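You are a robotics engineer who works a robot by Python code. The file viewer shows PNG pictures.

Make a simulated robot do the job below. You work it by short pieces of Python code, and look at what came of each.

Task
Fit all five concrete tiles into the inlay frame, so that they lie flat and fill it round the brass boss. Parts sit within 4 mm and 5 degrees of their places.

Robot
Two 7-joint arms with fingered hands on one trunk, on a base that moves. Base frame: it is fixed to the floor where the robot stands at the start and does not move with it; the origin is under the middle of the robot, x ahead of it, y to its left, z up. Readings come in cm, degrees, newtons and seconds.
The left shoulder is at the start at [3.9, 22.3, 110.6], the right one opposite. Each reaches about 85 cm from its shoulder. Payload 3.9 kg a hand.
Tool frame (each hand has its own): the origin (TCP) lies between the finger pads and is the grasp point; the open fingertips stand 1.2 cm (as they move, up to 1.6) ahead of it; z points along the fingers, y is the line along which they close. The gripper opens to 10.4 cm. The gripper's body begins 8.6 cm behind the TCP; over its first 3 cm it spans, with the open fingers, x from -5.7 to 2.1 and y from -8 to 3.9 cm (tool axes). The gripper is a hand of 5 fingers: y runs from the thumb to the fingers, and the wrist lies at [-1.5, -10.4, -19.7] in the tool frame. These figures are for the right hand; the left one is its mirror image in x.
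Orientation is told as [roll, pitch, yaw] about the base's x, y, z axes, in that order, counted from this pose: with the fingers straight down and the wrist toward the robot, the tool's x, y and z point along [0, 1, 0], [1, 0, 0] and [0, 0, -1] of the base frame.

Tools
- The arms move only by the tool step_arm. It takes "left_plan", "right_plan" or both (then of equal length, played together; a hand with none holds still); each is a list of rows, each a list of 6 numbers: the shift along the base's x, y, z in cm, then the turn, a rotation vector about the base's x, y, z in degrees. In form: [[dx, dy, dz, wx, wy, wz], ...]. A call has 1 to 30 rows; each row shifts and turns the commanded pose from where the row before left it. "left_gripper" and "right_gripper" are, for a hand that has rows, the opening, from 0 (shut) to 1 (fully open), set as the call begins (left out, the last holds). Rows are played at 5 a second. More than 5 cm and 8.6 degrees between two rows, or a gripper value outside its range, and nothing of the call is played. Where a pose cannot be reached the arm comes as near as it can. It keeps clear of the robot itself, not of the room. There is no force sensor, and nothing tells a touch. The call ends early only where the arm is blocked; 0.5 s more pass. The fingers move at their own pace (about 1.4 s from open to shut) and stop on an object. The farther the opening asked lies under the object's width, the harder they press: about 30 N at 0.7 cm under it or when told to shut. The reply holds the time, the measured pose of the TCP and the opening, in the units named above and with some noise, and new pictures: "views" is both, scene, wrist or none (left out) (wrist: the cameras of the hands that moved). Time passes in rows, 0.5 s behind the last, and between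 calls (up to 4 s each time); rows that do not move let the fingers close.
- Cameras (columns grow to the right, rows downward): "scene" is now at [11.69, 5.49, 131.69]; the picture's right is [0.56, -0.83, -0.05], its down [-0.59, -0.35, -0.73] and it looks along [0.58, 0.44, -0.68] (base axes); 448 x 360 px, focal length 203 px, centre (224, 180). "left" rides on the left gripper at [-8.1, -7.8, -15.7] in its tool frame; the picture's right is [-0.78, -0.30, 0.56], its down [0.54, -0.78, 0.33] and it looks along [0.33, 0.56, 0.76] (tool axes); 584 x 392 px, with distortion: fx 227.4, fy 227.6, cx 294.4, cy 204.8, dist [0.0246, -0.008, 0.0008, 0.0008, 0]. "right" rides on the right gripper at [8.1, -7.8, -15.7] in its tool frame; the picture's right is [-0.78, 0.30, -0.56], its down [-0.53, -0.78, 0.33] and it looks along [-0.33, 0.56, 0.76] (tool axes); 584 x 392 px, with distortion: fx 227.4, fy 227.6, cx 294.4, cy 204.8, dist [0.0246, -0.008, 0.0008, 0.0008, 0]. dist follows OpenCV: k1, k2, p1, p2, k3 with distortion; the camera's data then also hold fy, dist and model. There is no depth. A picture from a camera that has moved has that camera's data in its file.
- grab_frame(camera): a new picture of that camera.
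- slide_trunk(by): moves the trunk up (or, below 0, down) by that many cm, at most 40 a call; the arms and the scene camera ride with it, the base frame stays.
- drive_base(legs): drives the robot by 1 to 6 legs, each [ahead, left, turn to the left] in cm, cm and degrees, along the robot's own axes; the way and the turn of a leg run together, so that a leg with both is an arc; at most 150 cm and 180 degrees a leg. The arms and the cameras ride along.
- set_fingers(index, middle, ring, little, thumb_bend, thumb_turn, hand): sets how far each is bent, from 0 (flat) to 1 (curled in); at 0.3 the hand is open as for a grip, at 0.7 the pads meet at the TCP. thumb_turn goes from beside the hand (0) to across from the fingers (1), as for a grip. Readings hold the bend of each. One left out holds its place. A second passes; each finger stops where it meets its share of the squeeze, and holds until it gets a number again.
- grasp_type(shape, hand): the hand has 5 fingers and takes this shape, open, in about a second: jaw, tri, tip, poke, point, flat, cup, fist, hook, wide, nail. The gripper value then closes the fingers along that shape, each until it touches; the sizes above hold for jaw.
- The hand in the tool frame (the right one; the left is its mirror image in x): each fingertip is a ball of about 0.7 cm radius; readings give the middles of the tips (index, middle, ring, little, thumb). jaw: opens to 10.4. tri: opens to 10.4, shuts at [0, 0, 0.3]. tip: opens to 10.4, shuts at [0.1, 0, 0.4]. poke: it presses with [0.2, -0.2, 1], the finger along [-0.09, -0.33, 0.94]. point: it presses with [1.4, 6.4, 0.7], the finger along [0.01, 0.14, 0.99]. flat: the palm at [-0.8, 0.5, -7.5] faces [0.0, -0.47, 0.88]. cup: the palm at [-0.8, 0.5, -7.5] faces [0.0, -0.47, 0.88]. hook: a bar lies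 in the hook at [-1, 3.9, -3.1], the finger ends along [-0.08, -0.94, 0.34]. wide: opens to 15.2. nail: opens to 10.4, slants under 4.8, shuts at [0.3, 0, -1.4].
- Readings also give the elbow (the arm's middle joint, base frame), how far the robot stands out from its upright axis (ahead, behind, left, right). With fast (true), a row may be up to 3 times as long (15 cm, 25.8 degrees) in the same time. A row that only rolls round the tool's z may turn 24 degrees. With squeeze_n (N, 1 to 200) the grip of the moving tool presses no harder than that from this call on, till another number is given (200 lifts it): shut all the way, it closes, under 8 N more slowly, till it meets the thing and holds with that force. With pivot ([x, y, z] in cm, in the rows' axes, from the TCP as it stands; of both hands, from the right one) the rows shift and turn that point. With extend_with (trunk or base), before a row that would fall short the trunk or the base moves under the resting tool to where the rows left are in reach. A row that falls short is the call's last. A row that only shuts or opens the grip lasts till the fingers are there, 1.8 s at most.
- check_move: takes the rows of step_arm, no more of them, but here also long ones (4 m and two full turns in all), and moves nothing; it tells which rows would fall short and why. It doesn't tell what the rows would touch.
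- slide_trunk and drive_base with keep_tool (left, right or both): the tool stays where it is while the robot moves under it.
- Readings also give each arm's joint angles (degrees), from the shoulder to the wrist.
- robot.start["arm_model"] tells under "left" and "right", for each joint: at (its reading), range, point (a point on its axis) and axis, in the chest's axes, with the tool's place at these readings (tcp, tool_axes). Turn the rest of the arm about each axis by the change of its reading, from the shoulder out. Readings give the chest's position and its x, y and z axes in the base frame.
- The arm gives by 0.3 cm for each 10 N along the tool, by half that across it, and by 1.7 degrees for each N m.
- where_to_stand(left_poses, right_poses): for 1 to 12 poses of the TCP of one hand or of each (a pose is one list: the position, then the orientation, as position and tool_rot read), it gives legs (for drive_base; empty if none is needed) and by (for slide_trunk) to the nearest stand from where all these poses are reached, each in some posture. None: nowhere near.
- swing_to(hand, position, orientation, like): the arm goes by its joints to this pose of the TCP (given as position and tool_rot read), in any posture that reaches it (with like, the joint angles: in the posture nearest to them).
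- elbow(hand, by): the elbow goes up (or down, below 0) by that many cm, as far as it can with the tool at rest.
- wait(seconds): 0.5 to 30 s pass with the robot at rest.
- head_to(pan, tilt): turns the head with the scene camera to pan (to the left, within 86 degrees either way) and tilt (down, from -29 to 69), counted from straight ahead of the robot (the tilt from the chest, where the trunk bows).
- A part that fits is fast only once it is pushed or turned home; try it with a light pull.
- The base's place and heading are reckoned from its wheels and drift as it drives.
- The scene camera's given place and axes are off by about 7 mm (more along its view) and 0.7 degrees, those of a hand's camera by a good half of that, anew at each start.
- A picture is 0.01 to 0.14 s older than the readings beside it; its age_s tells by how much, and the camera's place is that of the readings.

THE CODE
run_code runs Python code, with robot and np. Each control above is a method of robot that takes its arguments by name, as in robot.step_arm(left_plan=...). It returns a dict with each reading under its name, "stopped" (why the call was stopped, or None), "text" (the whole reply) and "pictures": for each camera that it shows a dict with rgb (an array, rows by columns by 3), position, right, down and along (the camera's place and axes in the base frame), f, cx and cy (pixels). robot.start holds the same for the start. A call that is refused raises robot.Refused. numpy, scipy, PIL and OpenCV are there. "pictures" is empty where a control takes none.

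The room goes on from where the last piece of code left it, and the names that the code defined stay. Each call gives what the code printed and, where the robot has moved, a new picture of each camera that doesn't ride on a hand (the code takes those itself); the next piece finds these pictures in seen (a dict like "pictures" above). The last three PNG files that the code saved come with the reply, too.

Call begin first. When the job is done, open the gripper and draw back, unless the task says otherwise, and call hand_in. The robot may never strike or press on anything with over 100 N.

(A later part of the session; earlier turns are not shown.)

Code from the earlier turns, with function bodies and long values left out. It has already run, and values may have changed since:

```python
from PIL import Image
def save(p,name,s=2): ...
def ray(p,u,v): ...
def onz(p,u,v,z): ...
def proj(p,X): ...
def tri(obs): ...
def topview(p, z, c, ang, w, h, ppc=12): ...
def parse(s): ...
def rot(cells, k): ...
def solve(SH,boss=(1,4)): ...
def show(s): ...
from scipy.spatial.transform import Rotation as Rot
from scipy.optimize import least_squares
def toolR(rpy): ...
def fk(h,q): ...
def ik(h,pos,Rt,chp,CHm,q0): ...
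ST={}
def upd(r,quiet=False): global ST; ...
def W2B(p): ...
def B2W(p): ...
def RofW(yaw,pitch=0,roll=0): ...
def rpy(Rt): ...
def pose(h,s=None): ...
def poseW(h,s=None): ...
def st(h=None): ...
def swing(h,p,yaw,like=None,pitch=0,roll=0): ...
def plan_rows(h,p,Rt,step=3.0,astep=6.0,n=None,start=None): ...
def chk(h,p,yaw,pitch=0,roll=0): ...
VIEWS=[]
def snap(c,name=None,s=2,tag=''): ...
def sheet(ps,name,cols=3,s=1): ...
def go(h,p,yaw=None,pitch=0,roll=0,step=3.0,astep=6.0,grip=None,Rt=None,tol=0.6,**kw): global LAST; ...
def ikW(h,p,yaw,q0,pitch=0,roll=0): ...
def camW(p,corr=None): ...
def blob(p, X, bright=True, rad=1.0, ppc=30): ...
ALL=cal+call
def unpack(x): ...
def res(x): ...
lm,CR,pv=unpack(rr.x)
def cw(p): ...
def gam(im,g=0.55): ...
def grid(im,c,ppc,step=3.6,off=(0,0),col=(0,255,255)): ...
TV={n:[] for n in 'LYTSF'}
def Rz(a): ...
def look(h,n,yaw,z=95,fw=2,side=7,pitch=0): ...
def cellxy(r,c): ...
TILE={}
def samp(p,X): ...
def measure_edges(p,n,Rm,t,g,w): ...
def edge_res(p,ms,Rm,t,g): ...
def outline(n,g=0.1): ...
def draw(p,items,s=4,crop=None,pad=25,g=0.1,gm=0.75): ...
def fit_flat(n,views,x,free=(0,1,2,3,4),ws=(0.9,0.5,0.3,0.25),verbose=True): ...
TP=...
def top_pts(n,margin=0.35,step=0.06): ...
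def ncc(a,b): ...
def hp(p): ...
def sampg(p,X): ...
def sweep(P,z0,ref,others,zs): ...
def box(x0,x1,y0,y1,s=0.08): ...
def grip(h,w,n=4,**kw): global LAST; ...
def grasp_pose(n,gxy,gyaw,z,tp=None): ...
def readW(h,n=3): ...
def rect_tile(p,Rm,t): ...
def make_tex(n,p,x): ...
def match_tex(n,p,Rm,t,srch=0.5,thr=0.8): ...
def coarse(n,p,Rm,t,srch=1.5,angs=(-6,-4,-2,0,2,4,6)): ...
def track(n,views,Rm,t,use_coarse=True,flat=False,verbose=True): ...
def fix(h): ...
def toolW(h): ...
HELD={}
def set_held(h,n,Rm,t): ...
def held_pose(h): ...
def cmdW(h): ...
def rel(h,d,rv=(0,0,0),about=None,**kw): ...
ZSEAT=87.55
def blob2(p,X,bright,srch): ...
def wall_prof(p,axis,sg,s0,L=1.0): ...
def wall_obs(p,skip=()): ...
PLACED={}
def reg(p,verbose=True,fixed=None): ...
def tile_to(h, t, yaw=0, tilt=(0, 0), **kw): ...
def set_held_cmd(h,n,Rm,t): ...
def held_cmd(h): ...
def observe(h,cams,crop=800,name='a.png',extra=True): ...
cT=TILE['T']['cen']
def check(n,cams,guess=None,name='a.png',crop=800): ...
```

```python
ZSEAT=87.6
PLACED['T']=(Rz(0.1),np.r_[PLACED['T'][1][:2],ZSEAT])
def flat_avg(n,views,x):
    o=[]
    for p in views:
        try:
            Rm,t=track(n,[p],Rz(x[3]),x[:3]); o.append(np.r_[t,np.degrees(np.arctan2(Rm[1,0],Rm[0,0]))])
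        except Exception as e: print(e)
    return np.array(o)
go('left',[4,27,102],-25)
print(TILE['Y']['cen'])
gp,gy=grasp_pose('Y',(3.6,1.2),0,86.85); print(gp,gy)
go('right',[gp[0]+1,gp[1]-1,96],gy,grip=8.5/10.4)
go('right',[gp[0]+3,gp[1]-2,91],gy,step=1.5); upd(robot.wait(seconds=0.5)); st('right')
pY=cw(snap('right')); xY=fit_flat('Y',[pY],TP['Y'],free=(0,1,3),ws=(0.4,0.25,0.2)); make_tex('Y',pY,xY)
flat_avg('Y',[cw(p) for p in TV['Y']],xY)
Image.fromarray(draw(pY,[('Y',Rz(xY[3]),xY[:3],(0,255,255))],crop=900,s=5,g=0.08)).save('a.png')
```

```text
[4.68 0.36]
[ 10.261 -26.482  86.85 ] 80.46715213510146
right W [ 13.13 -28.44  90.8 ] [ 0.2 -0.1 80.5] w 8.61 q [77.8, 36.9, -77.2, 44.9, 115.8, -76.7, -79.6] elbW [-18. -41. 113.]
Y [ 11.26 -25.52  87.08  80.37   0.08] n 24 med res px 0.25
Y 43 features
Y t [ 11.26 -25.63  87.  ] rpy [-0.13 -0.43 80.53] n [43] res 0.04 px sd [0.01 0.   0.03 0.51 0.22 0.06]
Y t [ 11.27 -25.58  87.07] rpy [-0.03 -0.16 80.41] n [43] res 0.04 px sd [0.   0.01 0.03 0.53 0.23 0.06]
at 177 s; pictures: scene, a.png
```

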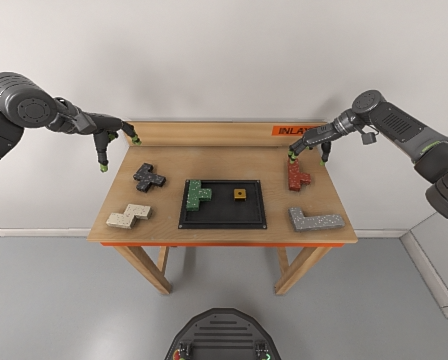

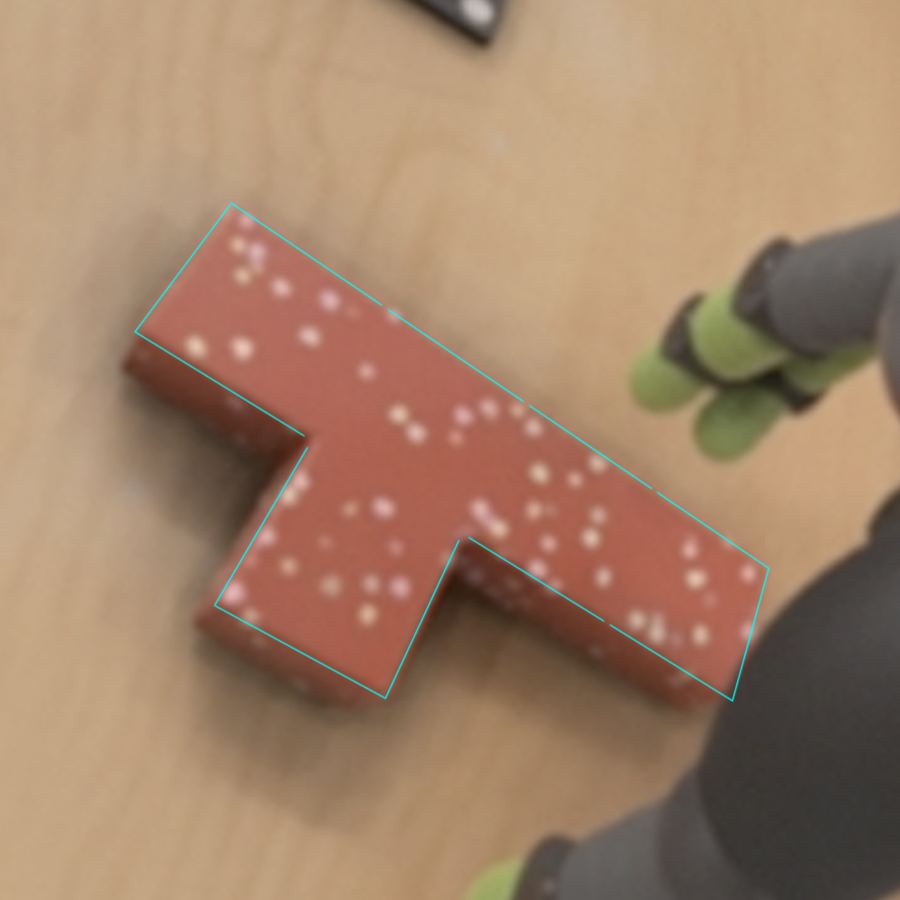

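```python
def refine_tex(n,pref,x,views):
    A=[];b=[]
    for p in [pref]+views:
        Rm,t=track(n,[p],Rz(x[3]),x[:3],verbose=False)
        for e in measure_edges(p,n,Rm,t,0.08,0.2):
            if e['vis']: continue
            m,nn=e['m'],e['nn']; A.append([nn[0],nn[1],np.radians(m[0]*nn[1]-m[1]*nn[0]),1]); b.append(e['d'])
    A=np.array(A);b=np.array(b); r=least_squares(lambda y:A@y-b,np.zeros(4),loss='cauchy',f_scale=0.025)
    print('refine',n,np.round(r.x,3),'n',len(b),'mad',np.round(np.median(abs(r.fun)),3))
    x=x.copy(); x[:3]+=Rz(x[3])@np.r_[r.x[:2],0]; x[3]+=r.x[2]; make_tex(n,pref,x); return x
xY=refine_tex('Y',pY,xY,[cw(p) for p in TV['Y']]+[cw(ALL[6]),cw(ALL[9])])
TP['Y'][:2]=[11.26,-25.56]; TP['Y'][3]=xY[3]
gp,gy=grasp_pose('Y',(3.6,1.2),0,86.85)
go('right',[gp[0],gp[1],90],gy,step=1.5)
go('right',gp,gy,step=0.7); st('right')
grip('right',0,n=8,squeeze_n=20); st('right'); print(ST['right_fingertips'])
p2=cw(snap('right')); Rm,t=track('Y',[p2],Rz(xY[3]),xY[:3]); set_held_cmd('right','Y',Rm,t)
rel('right',[0,0,5],step=0.8); upd(robot.wait(seconds=0.5))
p3=cw(snap('right')); R3,t3=track('Y',[p3],*held_cmd('right')); set_held_cmd('right','Y',R3,t3); print(HELD['right'][2]); st('right')
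sheet([draw(p2,[('Y',Rm,t,(0,255,255))],crop=800),draw(p3,[('Y',R3,t3,(0,255,255))],crop=800)],'a.png',cols=2)
```

```text
refine Y [ 0.053 -0.014 -0.011 -0.009] n 59 mad 0.029
Y 44 features
  dev [-0.35  0.12  0.03] 0.3
right W [  9.9  -26.37  86.88] [ 0.2 -0.1 80.5] w 8.61 q [71.6, 41.9, -76.6, 58.5, 113.6, -69.1, -74.4] elbW [-20. -43. 111.]
right W [  9.92 -26.5   86.77] [ 0.2 -0.1 80.5] w 6.45 q [71.6, 41.8, -76.5, 58.2, 113.6, -69.2, -74.6] elbW [-20. -43. 111.]
[[0.89, 3.89, 0.4], [-0.87, 3.89, 0.43], [-2.54, -0.47, -6.47], [-3.67, -0.65, -7.01], [0.05, -4.12, 0.24]]
Y t [ 11.33 -25.69  87.07] rpy [ 0.06 -0.03 80.33] n [28] res 0.04 px sd [0.01 0.01 0.02 0.25 0.19 0.12]
  dev [-0.35  0.16 -0.07] 0.3
Y t [ 11.24 -25.45  92.03] rpy [ 1.01  0.31 80.16] n [28] res 0.04 px sd [0.01 0.01 0.02 0.25 0.19 0.12]
[-0.799  1.19  -0.178]
right W [  9.93 -26.35  91.76] [ 0.2 -0.2 80.5] w 6.45 q [76.1, 43.7, -76.6, 62.0, 113.7, -72.2, -69.9] elbW [-20. -44. 114.]
at 185 s; pictures: scene, a.png
```

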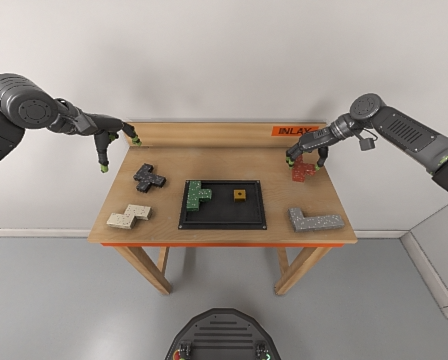

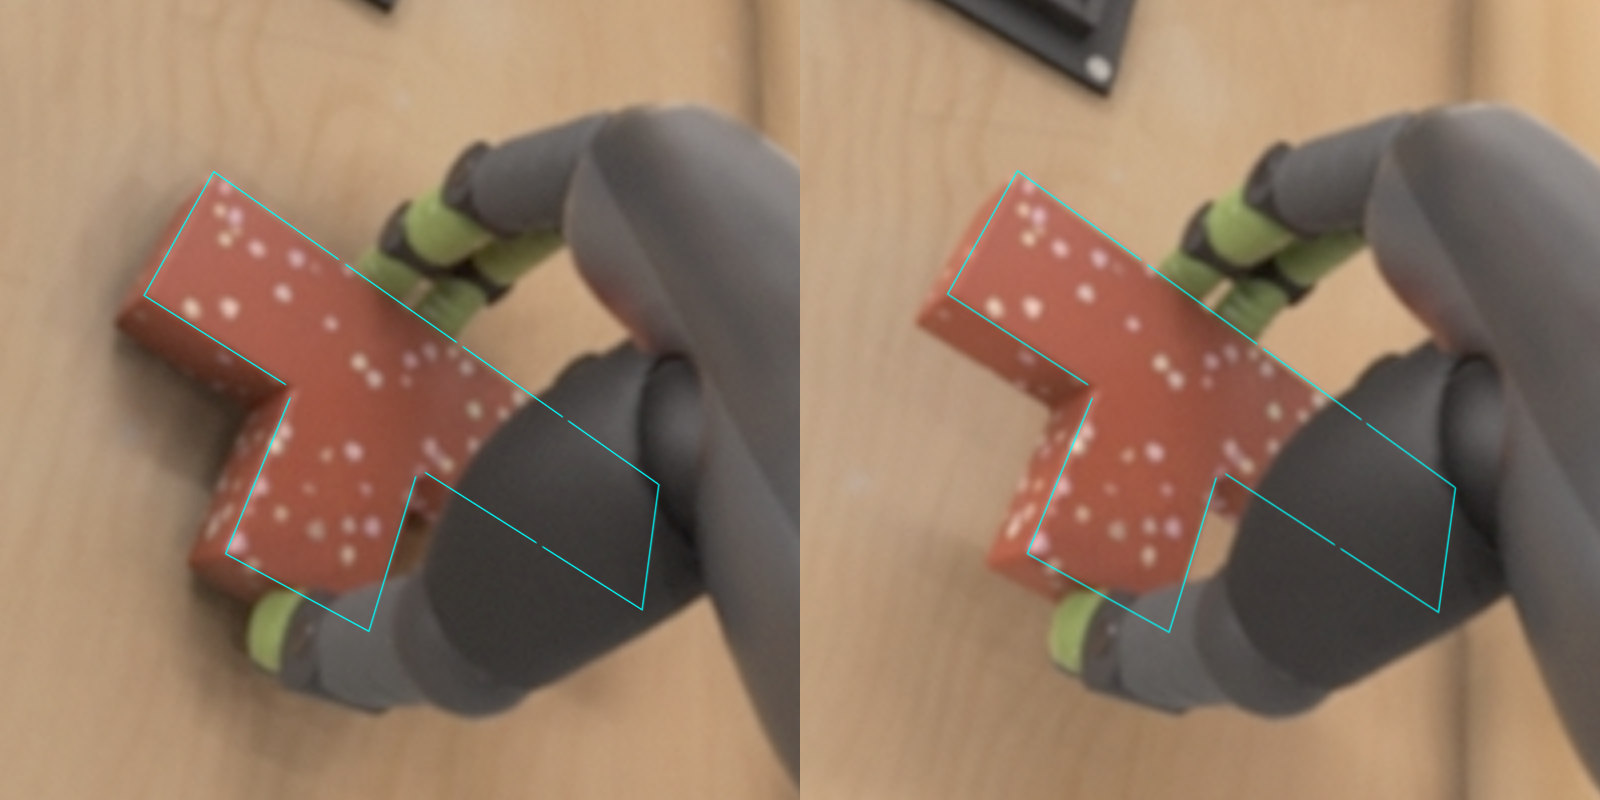

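```python
cY=TILE['Y']['cen']
tile_to('right',[cY[0],cY[1]-0.5,92.5],step=2,astep=5)
tile_to('right',[cY[0]+0.1,cY[1]-0.5,90.1],step=0.8)
go('left',[6,21,96],-45); st()
observe('right',['right','left'],crop=850)
```

```text
left W [ 5.99 20.83 96.04] [ -0.   -0.1 -45.3] w 10.19 q [56.9, 50.1, -48.2, 99.5, 74.5, -69.4, -6.6] elbW [-25.  46. 108.]
right W [ 3.31  0.68 89.86] [-1.2 -0.4  0.4] w 6.46 q [76.6, 16.9, -90.4, 99.6, 37.8, -84.3, 84.6] elbW [-13. -30. 111.]
reg right marks [2, 3] walls 2 tilepts 29 y [-0.08 -0.05  0.02 -0.04 -0.12  0.1 ] res 0.44
reg left marks [2, 3] walls 8 tilepts 28 y [-0.02  0.02  0.02 -0.04  0.03 -0.02] res 0.35
Y t [ 4.49 -0.4  90.03] rpy [1.59 0.3  0.42] n [28] res 0.03 px sd [0.01 0.01 0.02 0.18 0.23 0.11]
Y t [ 4.52 -0.48 89.97] rpy [1.47 0.14 0.43] n [39] res 0.05 px sd [0.02 0.04 0.04 0.13 0.2  0.07]
Y t [ 4.48 -0.4  90.04] rpy [1.64 0.19 0.46] n [28, 39] res 0.06 px sd [0.01 0.01 0.01 0.08 0.14 0.06]
  >> off target [-0.2  -0.76] top z 90.04 rpy [1.64 0.19 0.46] | tcp meas-cmd [-0.29  0.05 -0.03] w 6.46
at 193 s; pictures: scene, a.png
```

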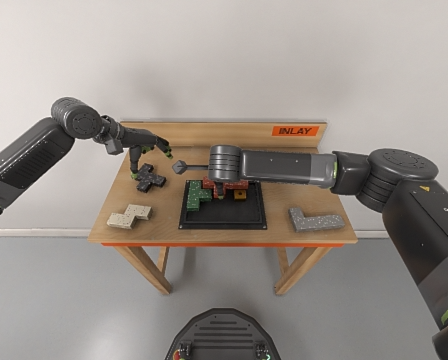

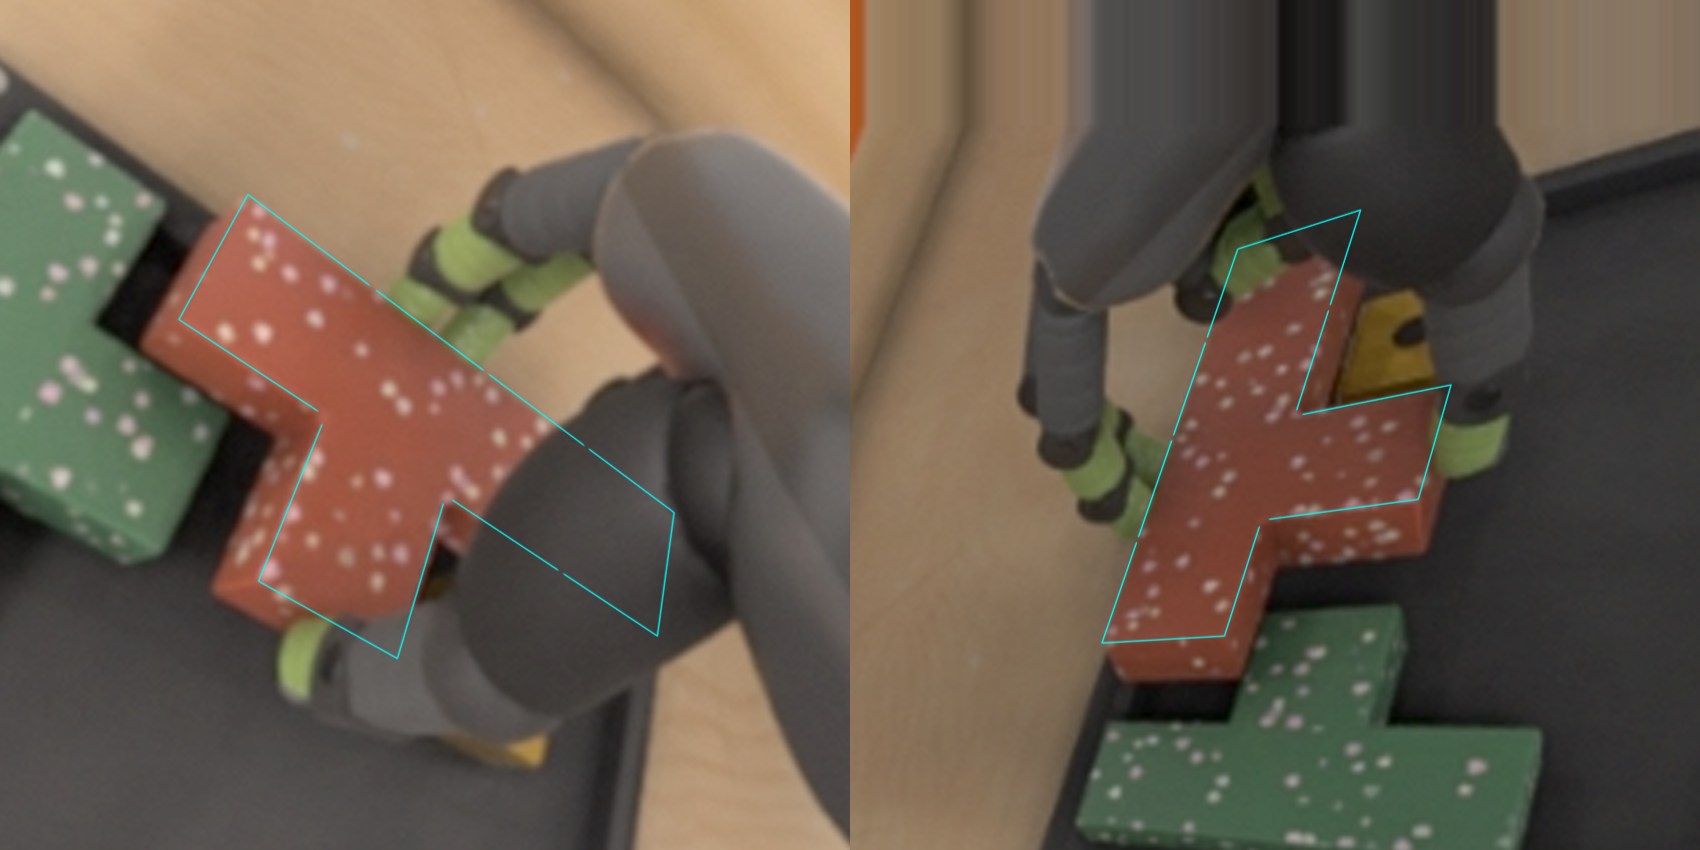

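```python
tile_to('right',[cY[0]+0.2,cY[1]-0.5,90.0],tilt=(-0.3,0),step=0.3)
observe('right',['right','left'],name=None)
tile_to('right',[cY[0]+0.18,cY[1]-0.5,88.95],tilt=(-0.3,0),step=0.3)
observe('right',['right','left'],name=None)
tile_to('right',[cY[0]+0.0,cY[1]-0.5,88.9],tilt=(-0.3,0),step=0.1)
observe('right',['right','left'],crop=850)
```

```text
reg right marks [2] walls 1 tilepts 29 y [-0.02  0.03 -0.07  0.   -0.01 -0.  ] res 0.23
reg left marks [2, 3] walls 8 tilepts 28 y [-0.03  0.03  0.03 -0.03  0.05  0.  ] res 0.36
Y t [ 4.87 -0.07 90.01] rpy [-0.48 -0.14 -0.68] n [28] res 0.04 px sd [0.01 0.01 0.02 0.18 0.23 0.12]
Y t [ 4.87 -0.16 89.94] rpy [-0.52 -0.25 -0.85] n [36] res 0.04 px sd [0.02 0.04 0.04 0.15 0.21 0.09]
Y t [ 4.83 -0.05 90.05] rpy [-0.33 -0.07 -0.78] n [28, 36] res 0.08 px sd [0.01 0.01 0.01 0.11 0.17 0.08]
  >> off target [ 0.15 -0.41] top z 90.05 rpy [-0.33 -0.07 -0.78] | tcp meas-cmd [-0.18  0.08  0.06] w 6.57
reg right marks [2] walls 1 tilepts 29 y [-0.05  0.13  0.05 -0.04  0.   -0.04] res 0.26
reg left marks [2, 3] walls 8 tilepts 28 y [-0.03  0.02  0.03 -0.02  0.04  0.  ] res 0.37
Y t [ 4.79 -0.16 88.85] rpy [-0.56  0.12  0.57] n [28] res 0.03 px sd [0.01 0.01 0.02 0.19 0.23 0.12]
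Y t [ 4.82 -0.26 88.73] rpy [-0.63  0.02  0.43] n [36] res 0.05 px sd [0.02 0.04 0.04 0.17 0.23 0.09]
Y t [ 4.78 -0.16 88.85] rpy [-0.41  0.1   0.53] n [28, 36] res 0.08 px sd [0.01 0.01 0.01 0.1  0.17 0.07]
  >> off target [ 0.1  -0.52] top z 88.85 rpy [-0.41  0.1   0.53] | tcp meas-cmd [-0.26 -0.   -0.09] w 6.56
reg right marks [2] walls 1 tilepts 29 y [-0.11 -0.02  0.05  0.01 -0.05 -0.1 ] res 0.24
reg left marks [2, 3] walls 8 tilepts 28 y [-0.06  0.03  0.01 -0.05  0.06 -0.03] res 0.35
Y t [ 4.76 -0.17 88.93] rpy [-0.48  0.    0.4 ] n [28] res 0.04 px sd [0.01 0.01 0.02 0.18 0.22 0.12]
Y t [ 4.76 -0.25 88.88] rpy [-0.63 -0.06  0.25] n [35] res 0.03 px sd [0.02 0.04 0.04 0.16 0.23 0.09]
Y t [ 4.72 -0.15 88.98] rpy [-0.42  0.09  0.31] n [28, 35] res 0.08 px sd [0.01 0.01 0.01 0.11 0.17 0.07]
  >> off target [ 0.04 -0.51] top z 88.98 rpy [-0.42  0.09  0.31] | tcp meas-cmd [-0.23 -0.01  0.02] w 6.56
at 197 s; pictures: scene, a.png
```

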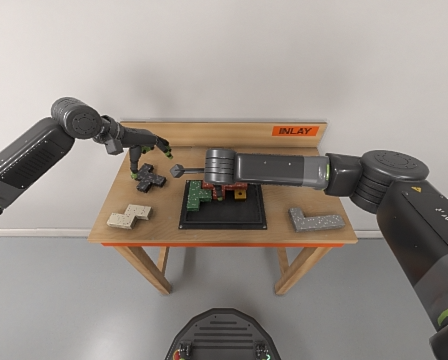

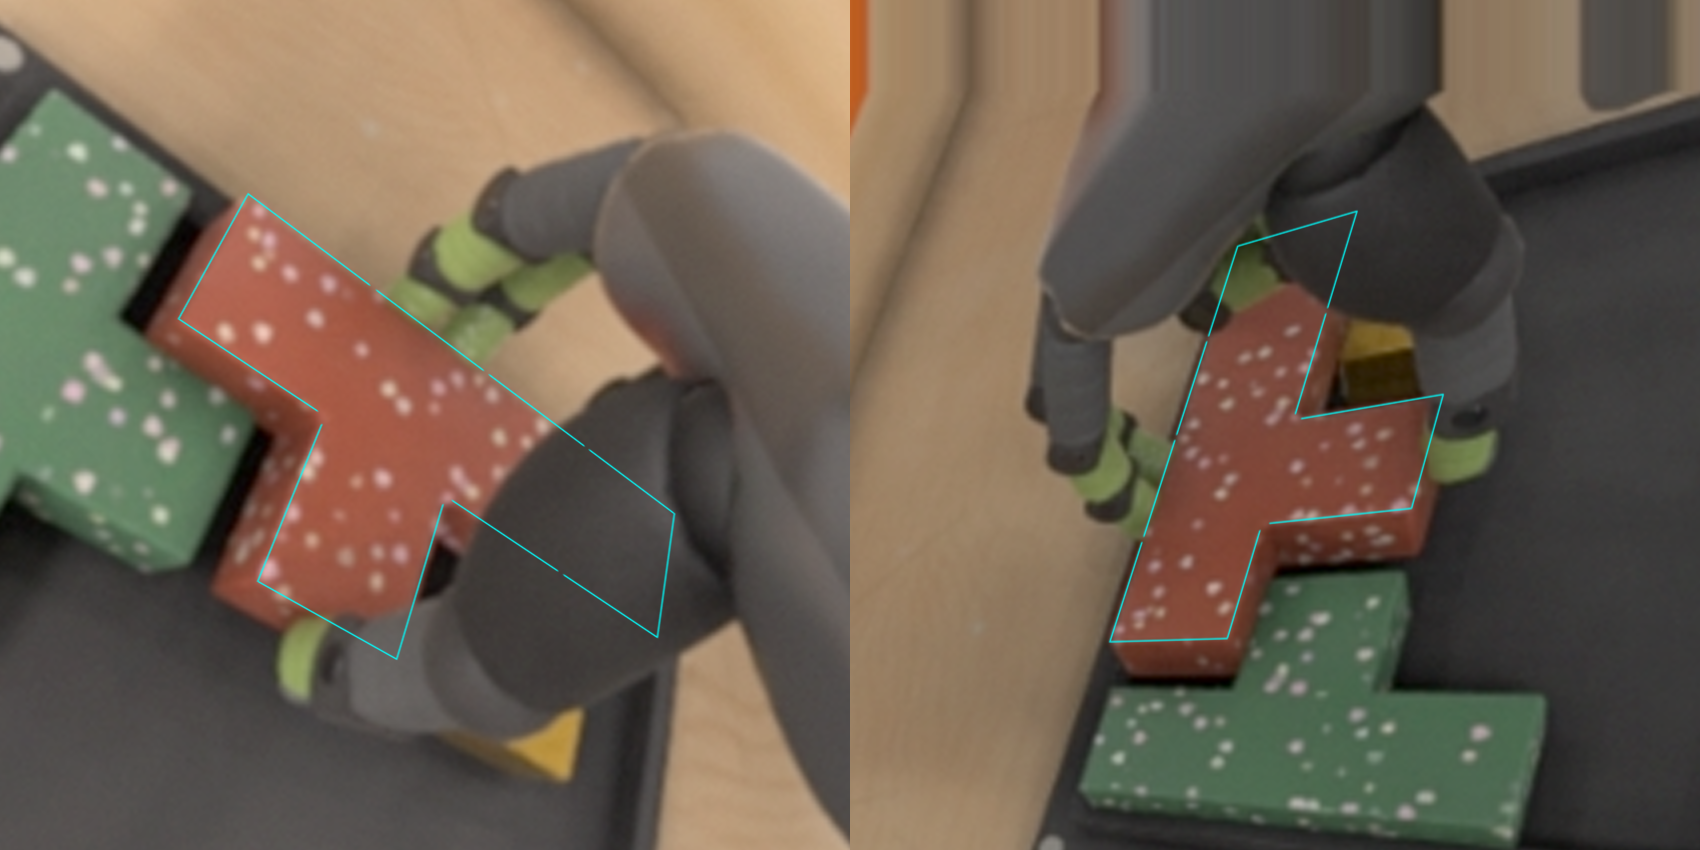

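```python
rel('right',[-0.09,0,-0.1],rv=(0.2,0,-0.12),about=held_cmd('right')[1],step=0.1)
observe('right',['right','left'],name=None)
```

```text
reg right marks [2] walls 1 tilepts 29 y [ 0.06 -0.12  0.07  0.02  0.01 -0.31] res 0.47
reg left marks [2, 3] walls 8 tilepts 28 y [-0.32  0.04 -0.   -0.07  0.4  -0.09] res 0.7
Y t [ 4.77 -0.15 88.88] rpy [-0.38  0.18  0.37] n [28] res 0.04 px sd [0.01 0.01 0.02 0.19 0.23 0.12]
Y t [ 4.69 -0.18 88.97] rpy [-0.36  0.33  0.07] n [36] res 0.04 px sd [0.02 0.04 0.04 0.16 0.22 0.09]
Y t [ 4.64 -0.07 89.07] rpy [-0.28  0.63  0.11] n [28, 36] res 0.13 px sd [0.01 0.01 0.02 0.16 0.22 0.09]
  >> off target [-0.04 -0.43] top z 89.07 rpy [-0.28  0.63  0.11] | tcp meas-cmd [-0.31  0.05 -0.03] w 6.56
at 198 s; pictures: scene
```

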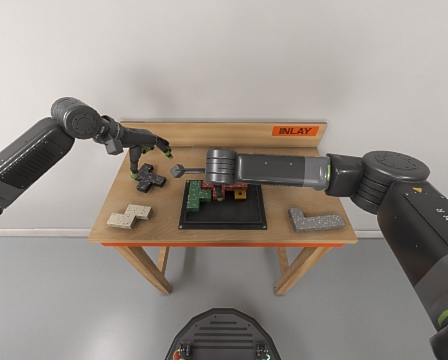

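```python
for pair in (VIEWS[-4:-2],VIEWS[-2:]):
    vs=[reg(p,fixed={}) for p in pair]
    for n,g in (('T',PLACED['T']),('Y',held_cmd('right'))):
        for v in vs: track(n,[v],*g,use_coarse=False)
print(TILE['T']['cen'],TILE['Y']['cen'])
```

```text
reg right marks [2] walls 1 tilepts 0 y [-0.06  0.02 -0.02  0.01 -0.08 -0.05] res 0.14
reg left marks [2, 3] walls 8 tilepts 0 y [-0.02  0.02  0.01 -0.03  0.01 -0.01] res 0.68
T t [ 1.82  8.14 87.67] rpy [0.42 0.1  0.04] n [29] res 0.07 px sd [0.01 0.   0.04 0.4  0.36 0.07]
T t [ 1.87  8.13 87.6 ] rpy [ 0.26 -0.28  0.02] n [28] res 0.04 px sd [0.02 0.03 0.05 0.35 0.36 0.14]
Y t [ 4.69 -0.18 88.99] rpy [-0.43  0.    0.37] n [28] res 0.04 px sd [0.01 0.01 0.02 0.19 0.22 0.12]
Y t [ 4.75 -0.26 88.87] rpy [-0.61 -0.12  0.24] n [35] res 0.03 px sd [0.02 0.04 0.04 0.16 0.23 0.09]
reg right marks [2] walls 1 tilepts 0 y [ 0.05  0.    0.01  0.07  0.01 -0.06] res 0.27
reg left marks [2, 3] walls 8 tilepts 0 y [-0.03  0.01  0.02 -0.01  0.03  0.01] res 0.76
T t [ 1.79  8.14 87.57] rpy [ 0.33  0.14 -0.17] n [29] res 0.07 px sd [0.01 0.   0.04 0.41 0.36 0.07]
T t [ 1.78  8.12 87.6 ] rpy [ 0.24 -0.21 -0.23] n [28] res 0.04 px sd [0.01 0.03 0.05 0.34 0.35 0.14]
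Y t [ 4.64 -0.17 88.87] rpy [-0.22  0.05  0.21] n [28] res 0.04 px sd [0.01 0.01 0.02 0.18 0.23 0.12]
Y t [ 4.64 -0.28 88.83] rpy [-0.28 -0.05  0.08] n [36] res 0.04 px sd [0.02 0.04 0.04 0.16 0.22 0.09]
[1.8 8.1] [4.68 0.36]
at 198 s; pictures: none, as the robot has not moved
```

```python
def observe(h,cams,crop=800,name='a.png',also=()):
    n=HELD[h][0]; upd(robot.wait(seconds=0.5)); vs=[reg(snap(c),fixed={},verbose=False) for c in cams]; Rm,t=held_cmd(h)
    def rep(n,Rm,t): return '%s off %s z %.2f rpy %s'%(n,np.round(t[:2]-TILE[n]['cen'],2),t[2],np.round(Rot.from_matrix(Rm).as_euler('xyz',degrees=True),2))
    Rm,t=track(n,vs[:1],Rm,t,verbose=False); print('   ',cams[0],rep(n,Rm,t))
    if len(vs)>1:
        try:
            R2,t2=track(n,vs[1:],Rm,t,use_coarse=False,verbose=False); print('   ',cams[1],rep(n,R2,t2))
            t=(t+t2)/2; Rm=Rot.from_matrix([Rm,R2]).mean().as_matrix()
        except Exception as e: print(e)
    set_held_cmd(h,n,Rm,t); items=[(n,Rm,t,(0,255,255))]
    print('>>',rep(n,Rm,t),'| tcp meas-cmd',np.round(toolW(h)[0]-cmdW(h)[0],2),'w',ST[h+'_width'])
    for m in also:
        for v in vs:
            try:
                R2,t2=track(m,[v],*PLACED[m],use_coarse=False,verbose=False,flat=True); print('        ',v['cam'],rep(m,R2,t2))
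            except Exception as e: pass
    if name: sheet([draw(v,items,crop=crop,g=0.08) for v in vs],name,cols=len(vs))
    return Rm,t
rel('right',[0,0,-0.5],step=0.15); observe('right',['right','left'],name=None,also='T')
rel('right',[0,0,-0.4],step=0.15); observe('right',['right','left'],also='T'); print(ST['right_fingertips'])
```

```text
right Y off [-0.06 -0.56] z 88.51 rpy [0.19 0.17 0.27]
    left Y off [ 0.07 -0.65] z 88.28 rpy [0.09 0.05 0.1 ]
>> Y off [ 0.  -0.6] z 88.40 rpy [0.14 0.11 0.18] | tcp meas-cmd [-0.08  0.09 -0.05] w 6.56
         right T off [-0.14  0.02] z 87.75 rpy [ 0.   -0.   -0.16]
         left T off [-0.02  0.02] z 87.60 rpy [ 0.   -0.   -0.29]
    right Y off [ 0.08 -0.65] z 87.86 rpy [0.15 0.26 0.14]
    left Y off [ 0.07 -0.75] z 87.84 rpy [0.12 0.05 0.07]
>> Y off [ 0.07 -0.7 ] z 87.85 rpy [0.14 0.15 0.11] | tcp meas-cmd [-0.06 -0.09  0.07] w 6.56
         right T off [0.01 0.04] z 87.54 rpy [ 0.    0.   -0.23]
         left T off [-0.02  0.02] z 87.61 rpy [ 0.   -0.   -0.29]
[[0.89, 3.89, 0.4], [-0.78, 3.91, 0.39], [-2.54, -0.47, -6.47], [-3.67, -0.65, -7.01], [0.0, -4.19, 0.32]]
at 201 s; pictures: scene, a.png
```

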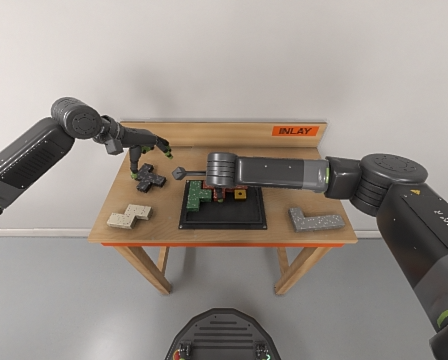

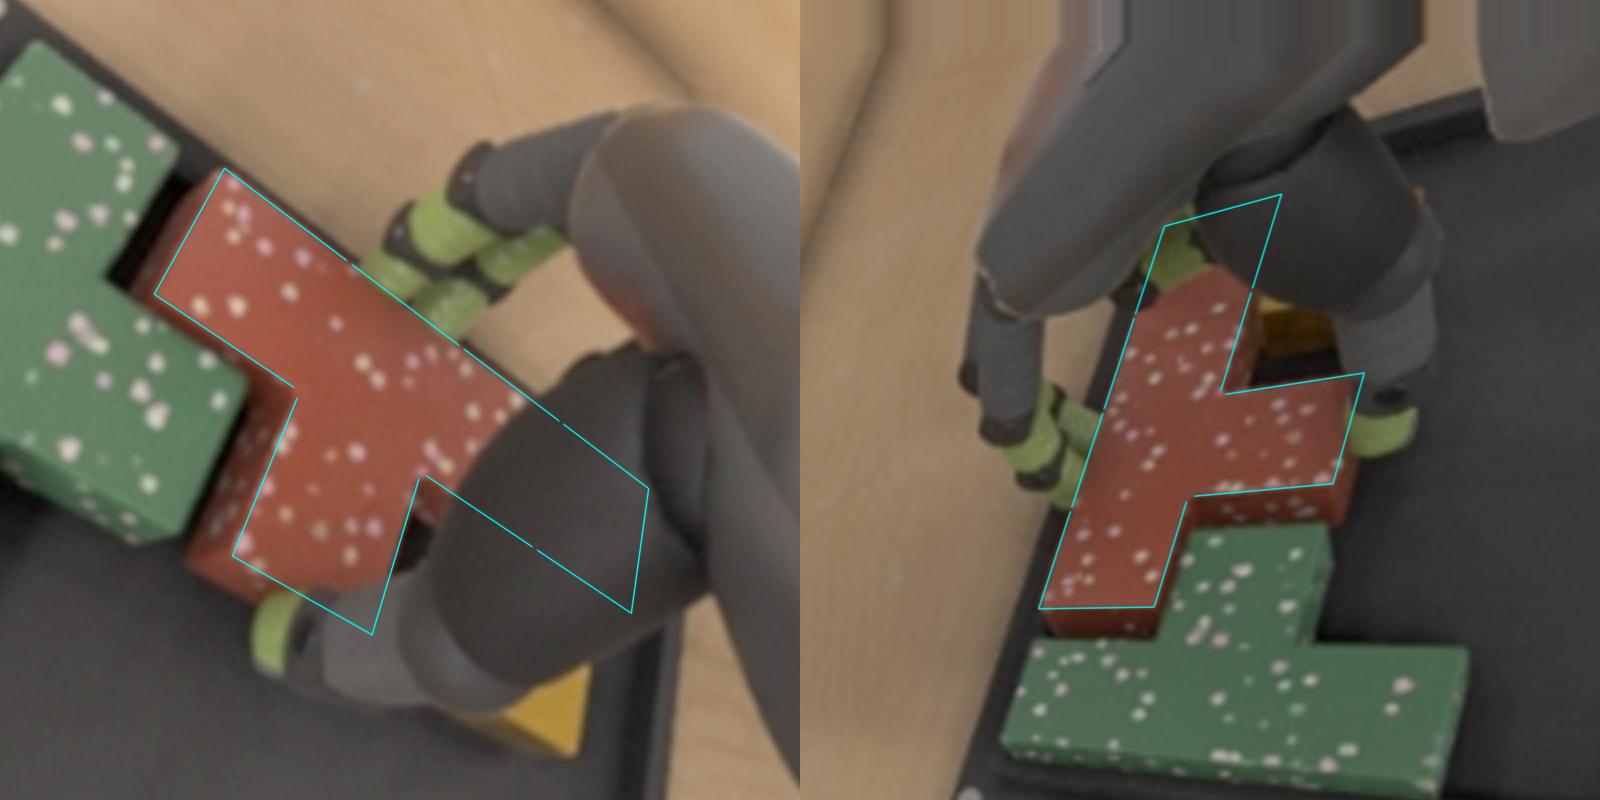

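```python
rel('right',[0,0.7,0],step=0.12); observe('right',['right','left'],name=None,also='T')
rel('right',[0,0.25,0],step=0.1); observe('right',['right','left'],also='T'); print(ST['right_fingertips'])
```

```text
right Y off [-0.06  0.16] z 88.06 rpy [ 0.15 -0.05  0.22]
    left Y off [0.02 0.07] z 87.88 rpy [ 0.18 -0.36  0.12]
>> Y off [-0.02  0.12] z 87.97 rpy [ 0.16 -0.2   0.17] | tcp meas-cmd [-0.11  0.13 -0.05] w 6.56
         right T off [-0.09  0.02] z 87.70 rpy [ 0.   -0.   -0.17]
         left T off [-0.02  0.02] z 87.60 rpy [ 0.  -0.  -0.3]
    right Y off [0.01 0.26] z 87.95 rpy [ 0.03 -0.28  0.12]
    left Y off [0.03 0.17] z 87.90 rpy [-0.17 -0.47  0.08]
>> Y off [0.02 0.21] z 87.92 rpy [-0.07 -0.37  0.1 ] | tcp meas-cmd [-0.12  0.02  0.  ] w 6.56
         right T off [-0.02  0.07] z 87.60 rpy [ 0.   -0.   -0.01]
         left T off [-0.01  0.04] z 87.58 rpy [ 0.   -0.   -0.01]
[[0.89, 3.89, 0.4], [-0.92, 3.86, 0.4], [-2.54, -0.47, -6.47], [-3.67, -0.65, -7.01], [0.0, -4.19, 0.32]]
at 205 s; pictures: scene, a.png
```

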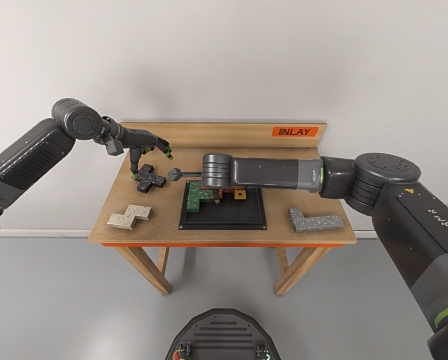

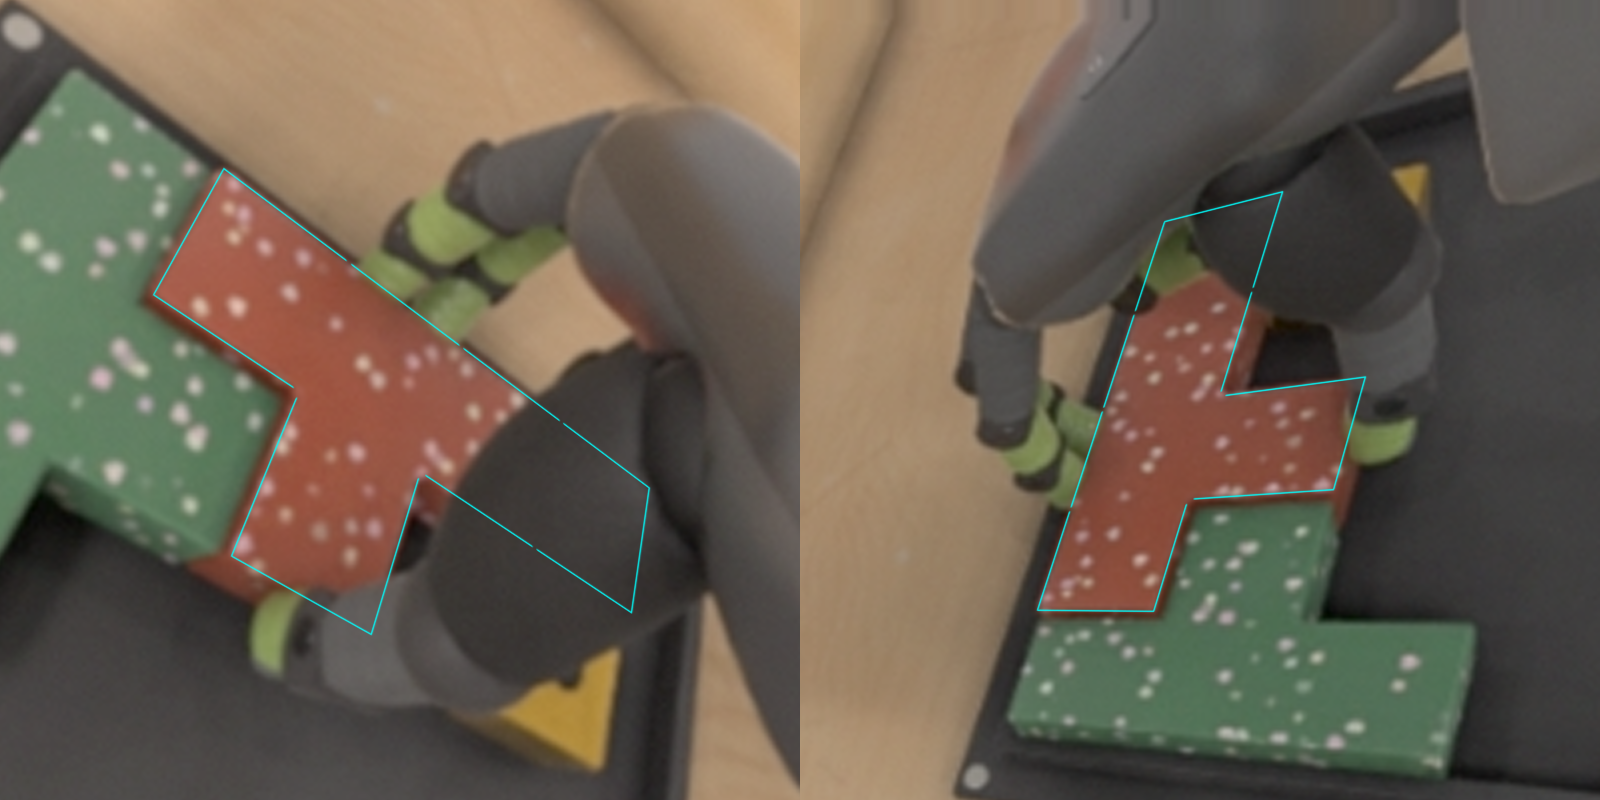

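```python
rel('right',[0.07,-0.08,-0.15],step=0.1)
grip('right',7.9,n=5)
rel('right',[0,0,6],step=0.8)
go('right',[4,-9,95],30); upd(robot.wait(seconds=0.5))
def survey(names,cams,name='a.png',crop=900,views=None):
    vs=views or [reg(snap(c),fixed={}) for c in cams]; items=[]
    for n in names:
        g=PLACED.get(n,(np.eye(3),np.r_[TILE[n]['cen'],ZSEAT]))
        Rm,t=track(n,vs,*g,use_coarse=False,verbose=False); PLACED[n]=(Rm,t); items.append((n,Rm,t,(0,255,255)))
        print('>>',n,'off',np.round(t[:2]-TILE[n]['cen'],2),'z %.2f'%t[2],'rpy',np.round(Rot.from_matrix(Rm).as_euler('xyz',degrees=True),2))
    if name: sheet([draw(v,items,crop=crop,s=3,g=0.08) for v in vs],name,cols=len(vs))
    return vs
survey('TY',['right','left']);
```

```text
reg right marks [0, 1, 2, 4] walls 15 tilepts 0 y [-0.04 -0.01  0.07 -0.05 -0.02  0.05] res 0.34
reg left marks [0, 2, 3, 4] walls 8 tilepts 0 y [-0.04  0.02  0.02  0.03  0.05  0.04] res 0.81
>> T off [-0.02  0.04] z 87.63 rpy [-0.   -0.08 -0.03]
>> Y off [-0.04  0.27] z 87.63 rpy [0.19 0.17 0.15]
at 212 s; pictures: scene, a.png
```

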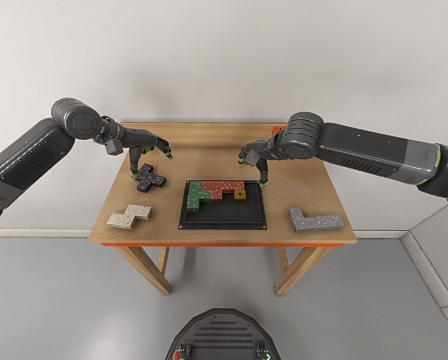

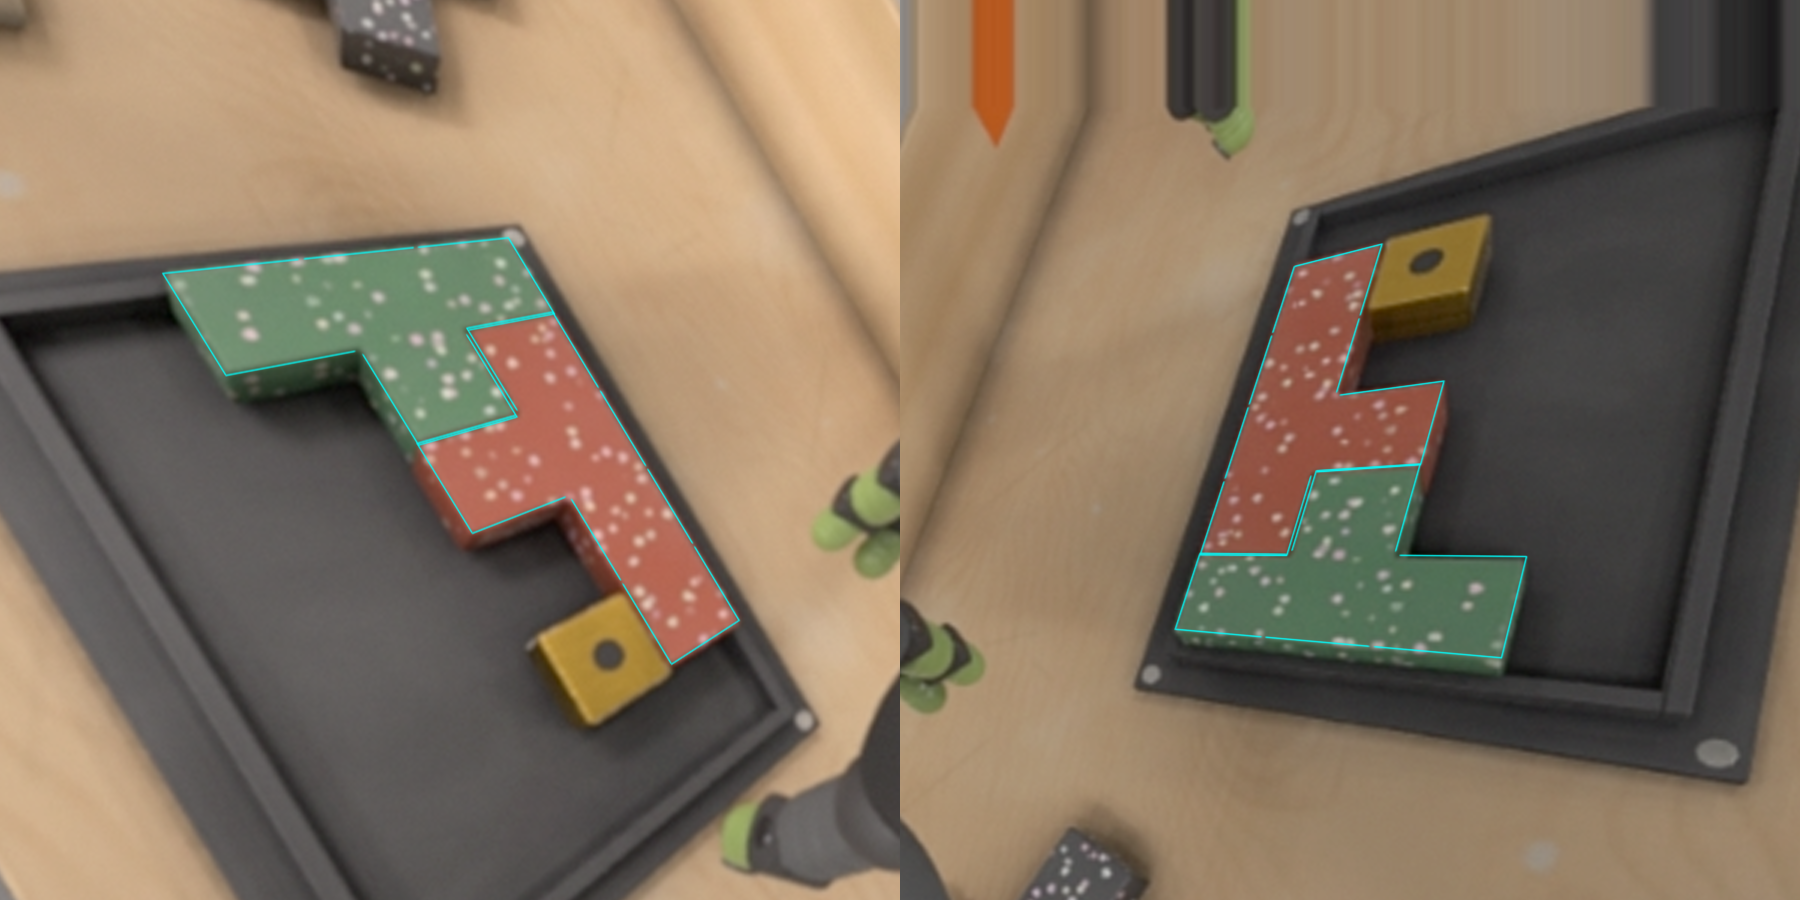

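```python
print(TILE['S']['cen'])
gp,gy=grasp_pose('S',(-5.5,7.2),-90,86.85); print(gp,gy)
go('left',[gp[0]+4,gp[1],96],-75,grip=8.5/10.4)
go('left',[gp[0]+5,gp[1]+1,91],gy,step=1.5); upd(robot.wait(seconds=0.5)); st('left')
pS=cw(snap('left')); xS=fit_flat('S',[pS],TP['S'],free=(0,1,3),ws=(0.4,0.25,0.2)); make_tex('S',pS,xS)
xS=refine_tex('S',pS,xS,[cw(p) for p in TV['S']]+[cw(ALL[11]),cw(ALL[17])])
flat_avg('S',[cw(p) for p in TV['S']]+[cw(ALL[11]),cw(ALL[17])],xS); print(xS)
Image.fromarray(draw(pS,[('S',Rz(xS[3]),xS[:3],(0,255,255))],crop=900,s=5,g=0.08)).save('a.png')
```

```text
[-3.6  5.4]
[-7.217 29.3   86.85 ] -97.64287237886026
left W [-2.21 30.24 91.05] [  0.2   0.  -97.8] w 8.54 q [50.5, 57.8, -45.9, 86.9, 105.0, -87.4, -76.6] elbW [-29.  49. 108.]
S [-5.66 27.43 87.08 -7.18  0.08] n 20 med res px 0.43
S 34 features
refine S [ 0.099 -0.04  -0.495  0.017] n 62 mad 0.01
S 34 features
S t [-5.54 27.45 87.02] rpy [ 0.12  0.32 -7.52] n [26] res 0.03 px sd [0.   0.01 0.04 0.64 0.67 0.09]
S t [-5.53 27.26 86.9 ] rpy [ 0.55 -0.49 -7.43] n [27] res 0.04 px sd [0.01 0.   0.04 0.63 0.89 0.1 ]
S t [-5.51 27.56 87.  ] rpy [ 0.09 -0.18 -7.59] n [25] res 0.06 px sd [0.01 0.08 0.08 0.28 0.36 0.15]
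S t [-5.45 27.52 86.91] rpy [ 0.1  -0.1  -7.59] n [27] res 0.03 px sd [0.02 0.05 0.08 0.35 0.44 0.14]
[-5.566 27.379 87.08  -7.674  0.08 ]
at 216 s; pictures: scene, a.png
```

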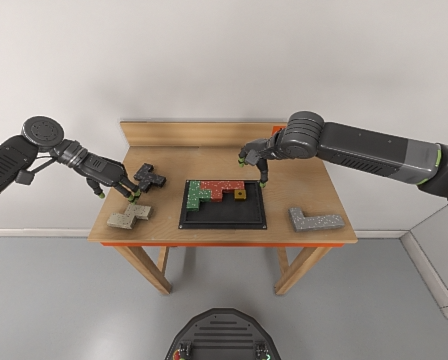

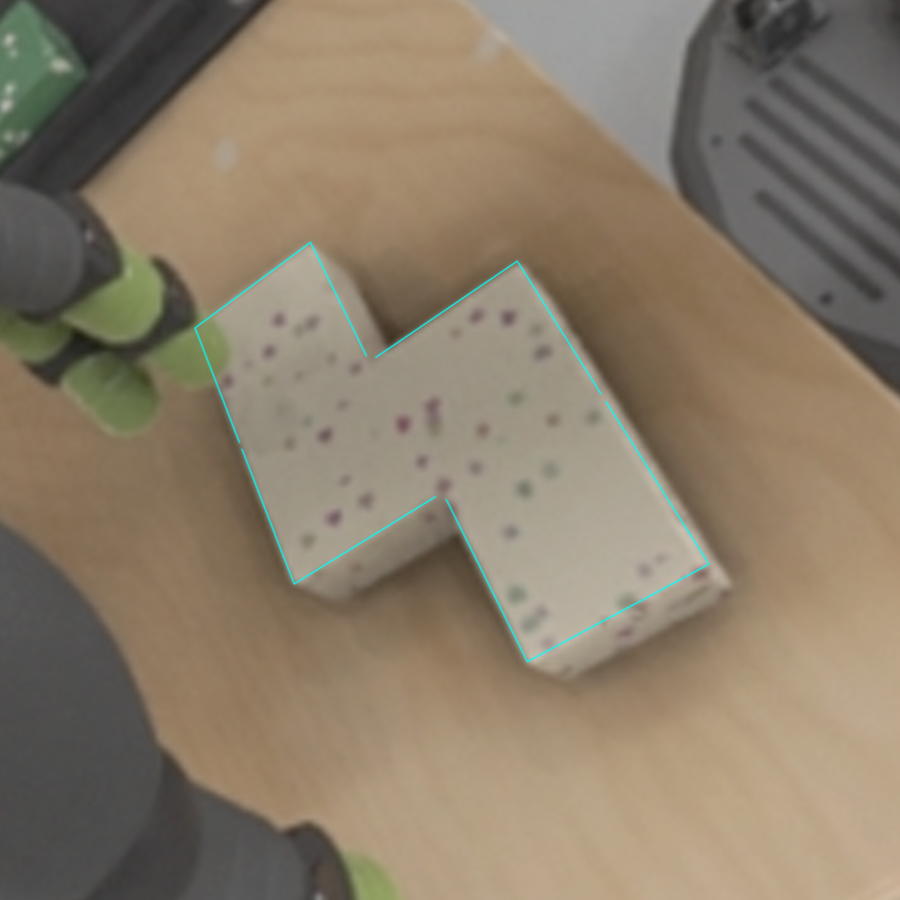

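```python
def mount(h):
    s=1 if h=='right' else -1
    Rc=np.array([[-0.7764,0.296*s,-0.5563*s],[-0.5347*s,-0.7767,0.3328],[-0.3335*s,0.5558,0.7614]]).T
    U,_,Vt=np.linalg.svd(Rc);Rc=U@Vt; pos=np.array([8.1*s,-7.8,-15.7]); c=CR[h]
    return pos+Rc@c[:3],Rc@Rot.from_rotvec(np.radians(c[3:])).as_matrix()
def tool_from_cam(pw):
    pm,Rmn=mount(pw['cam']); Rc=np.array([pw['right'],pw['down'],pw['along']]).T; Rt=Rc@Rmn.T
    return pw['position']-Rt@pm,Rt
def aim(h,n,gxy,gyaw,guess):
    upd(robot.wait(seconds=0.5)); pw=cw(snap(h)); Rm,t=track(n,[pw],*guess,flat=True,verbose=False)
    p,Rt=tool_from_cam(pw); loc=Rm.T@(p-t); loc[:2]+=TILE[n]['cen']; yaw=rpy(Rm.T@Rt)
    print('tcp in tile',np.round(loc,2),'rpy',np.round(yaw,1),'want',gxy,gyaw)
    return Rm@np.r_[np.array(gxy)-loc[:2],0],gyaw-yaw[2],loc[2],pw,Rm,t
TP['S']=xS; gp,gy=grasp_pose('S',(-5.5,7.2),-90,86.85)
go('left',[gp[0],gp[1],90.5],gy,step=1.5); go('left',[gp[0],gp[1],88.8],gy,step=0.6)
d,dy,hz,pw,Rm,t=aim('left','S',(-5.5,7.2),-90,(Rz(xS[3]),xS[:3]))
rel('left',d,rv=(0,0,dy),step=0.2)
rel('left',[0,0,-hz-0.25],step=0.5)
d,dy,hz,pw,Rm,t=aim('left','S',(-5.5,7.2),-90,(Rz(xS[3]),xS[:3])); print(ST['left_fingertips'])
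Image.fromarray(draw(pw,[('S',Rm,t,(0,255,255))],crop=900,s=5,g=0.08)).save('a.png')
```

```text
tcp in tile [-5.61  7.31  1.81] rpy [  0.2  -0.1 -90.3] want (-5.5, 7.2) -90
tcp in tile [-5.54  7.13 -0.22] rpy [  0.1  -0.2 -89.9] want (-5.5, 7.2) -90
[[-0.76, 4.92, 0.41], [0.98, 5.04, 0.42], [2.47, -0.71, -5.53], [3.57, -0.81, -6.14], [-0.04, -5.02, 0.29]]
at 221 s; pictures: scene, a.png
```

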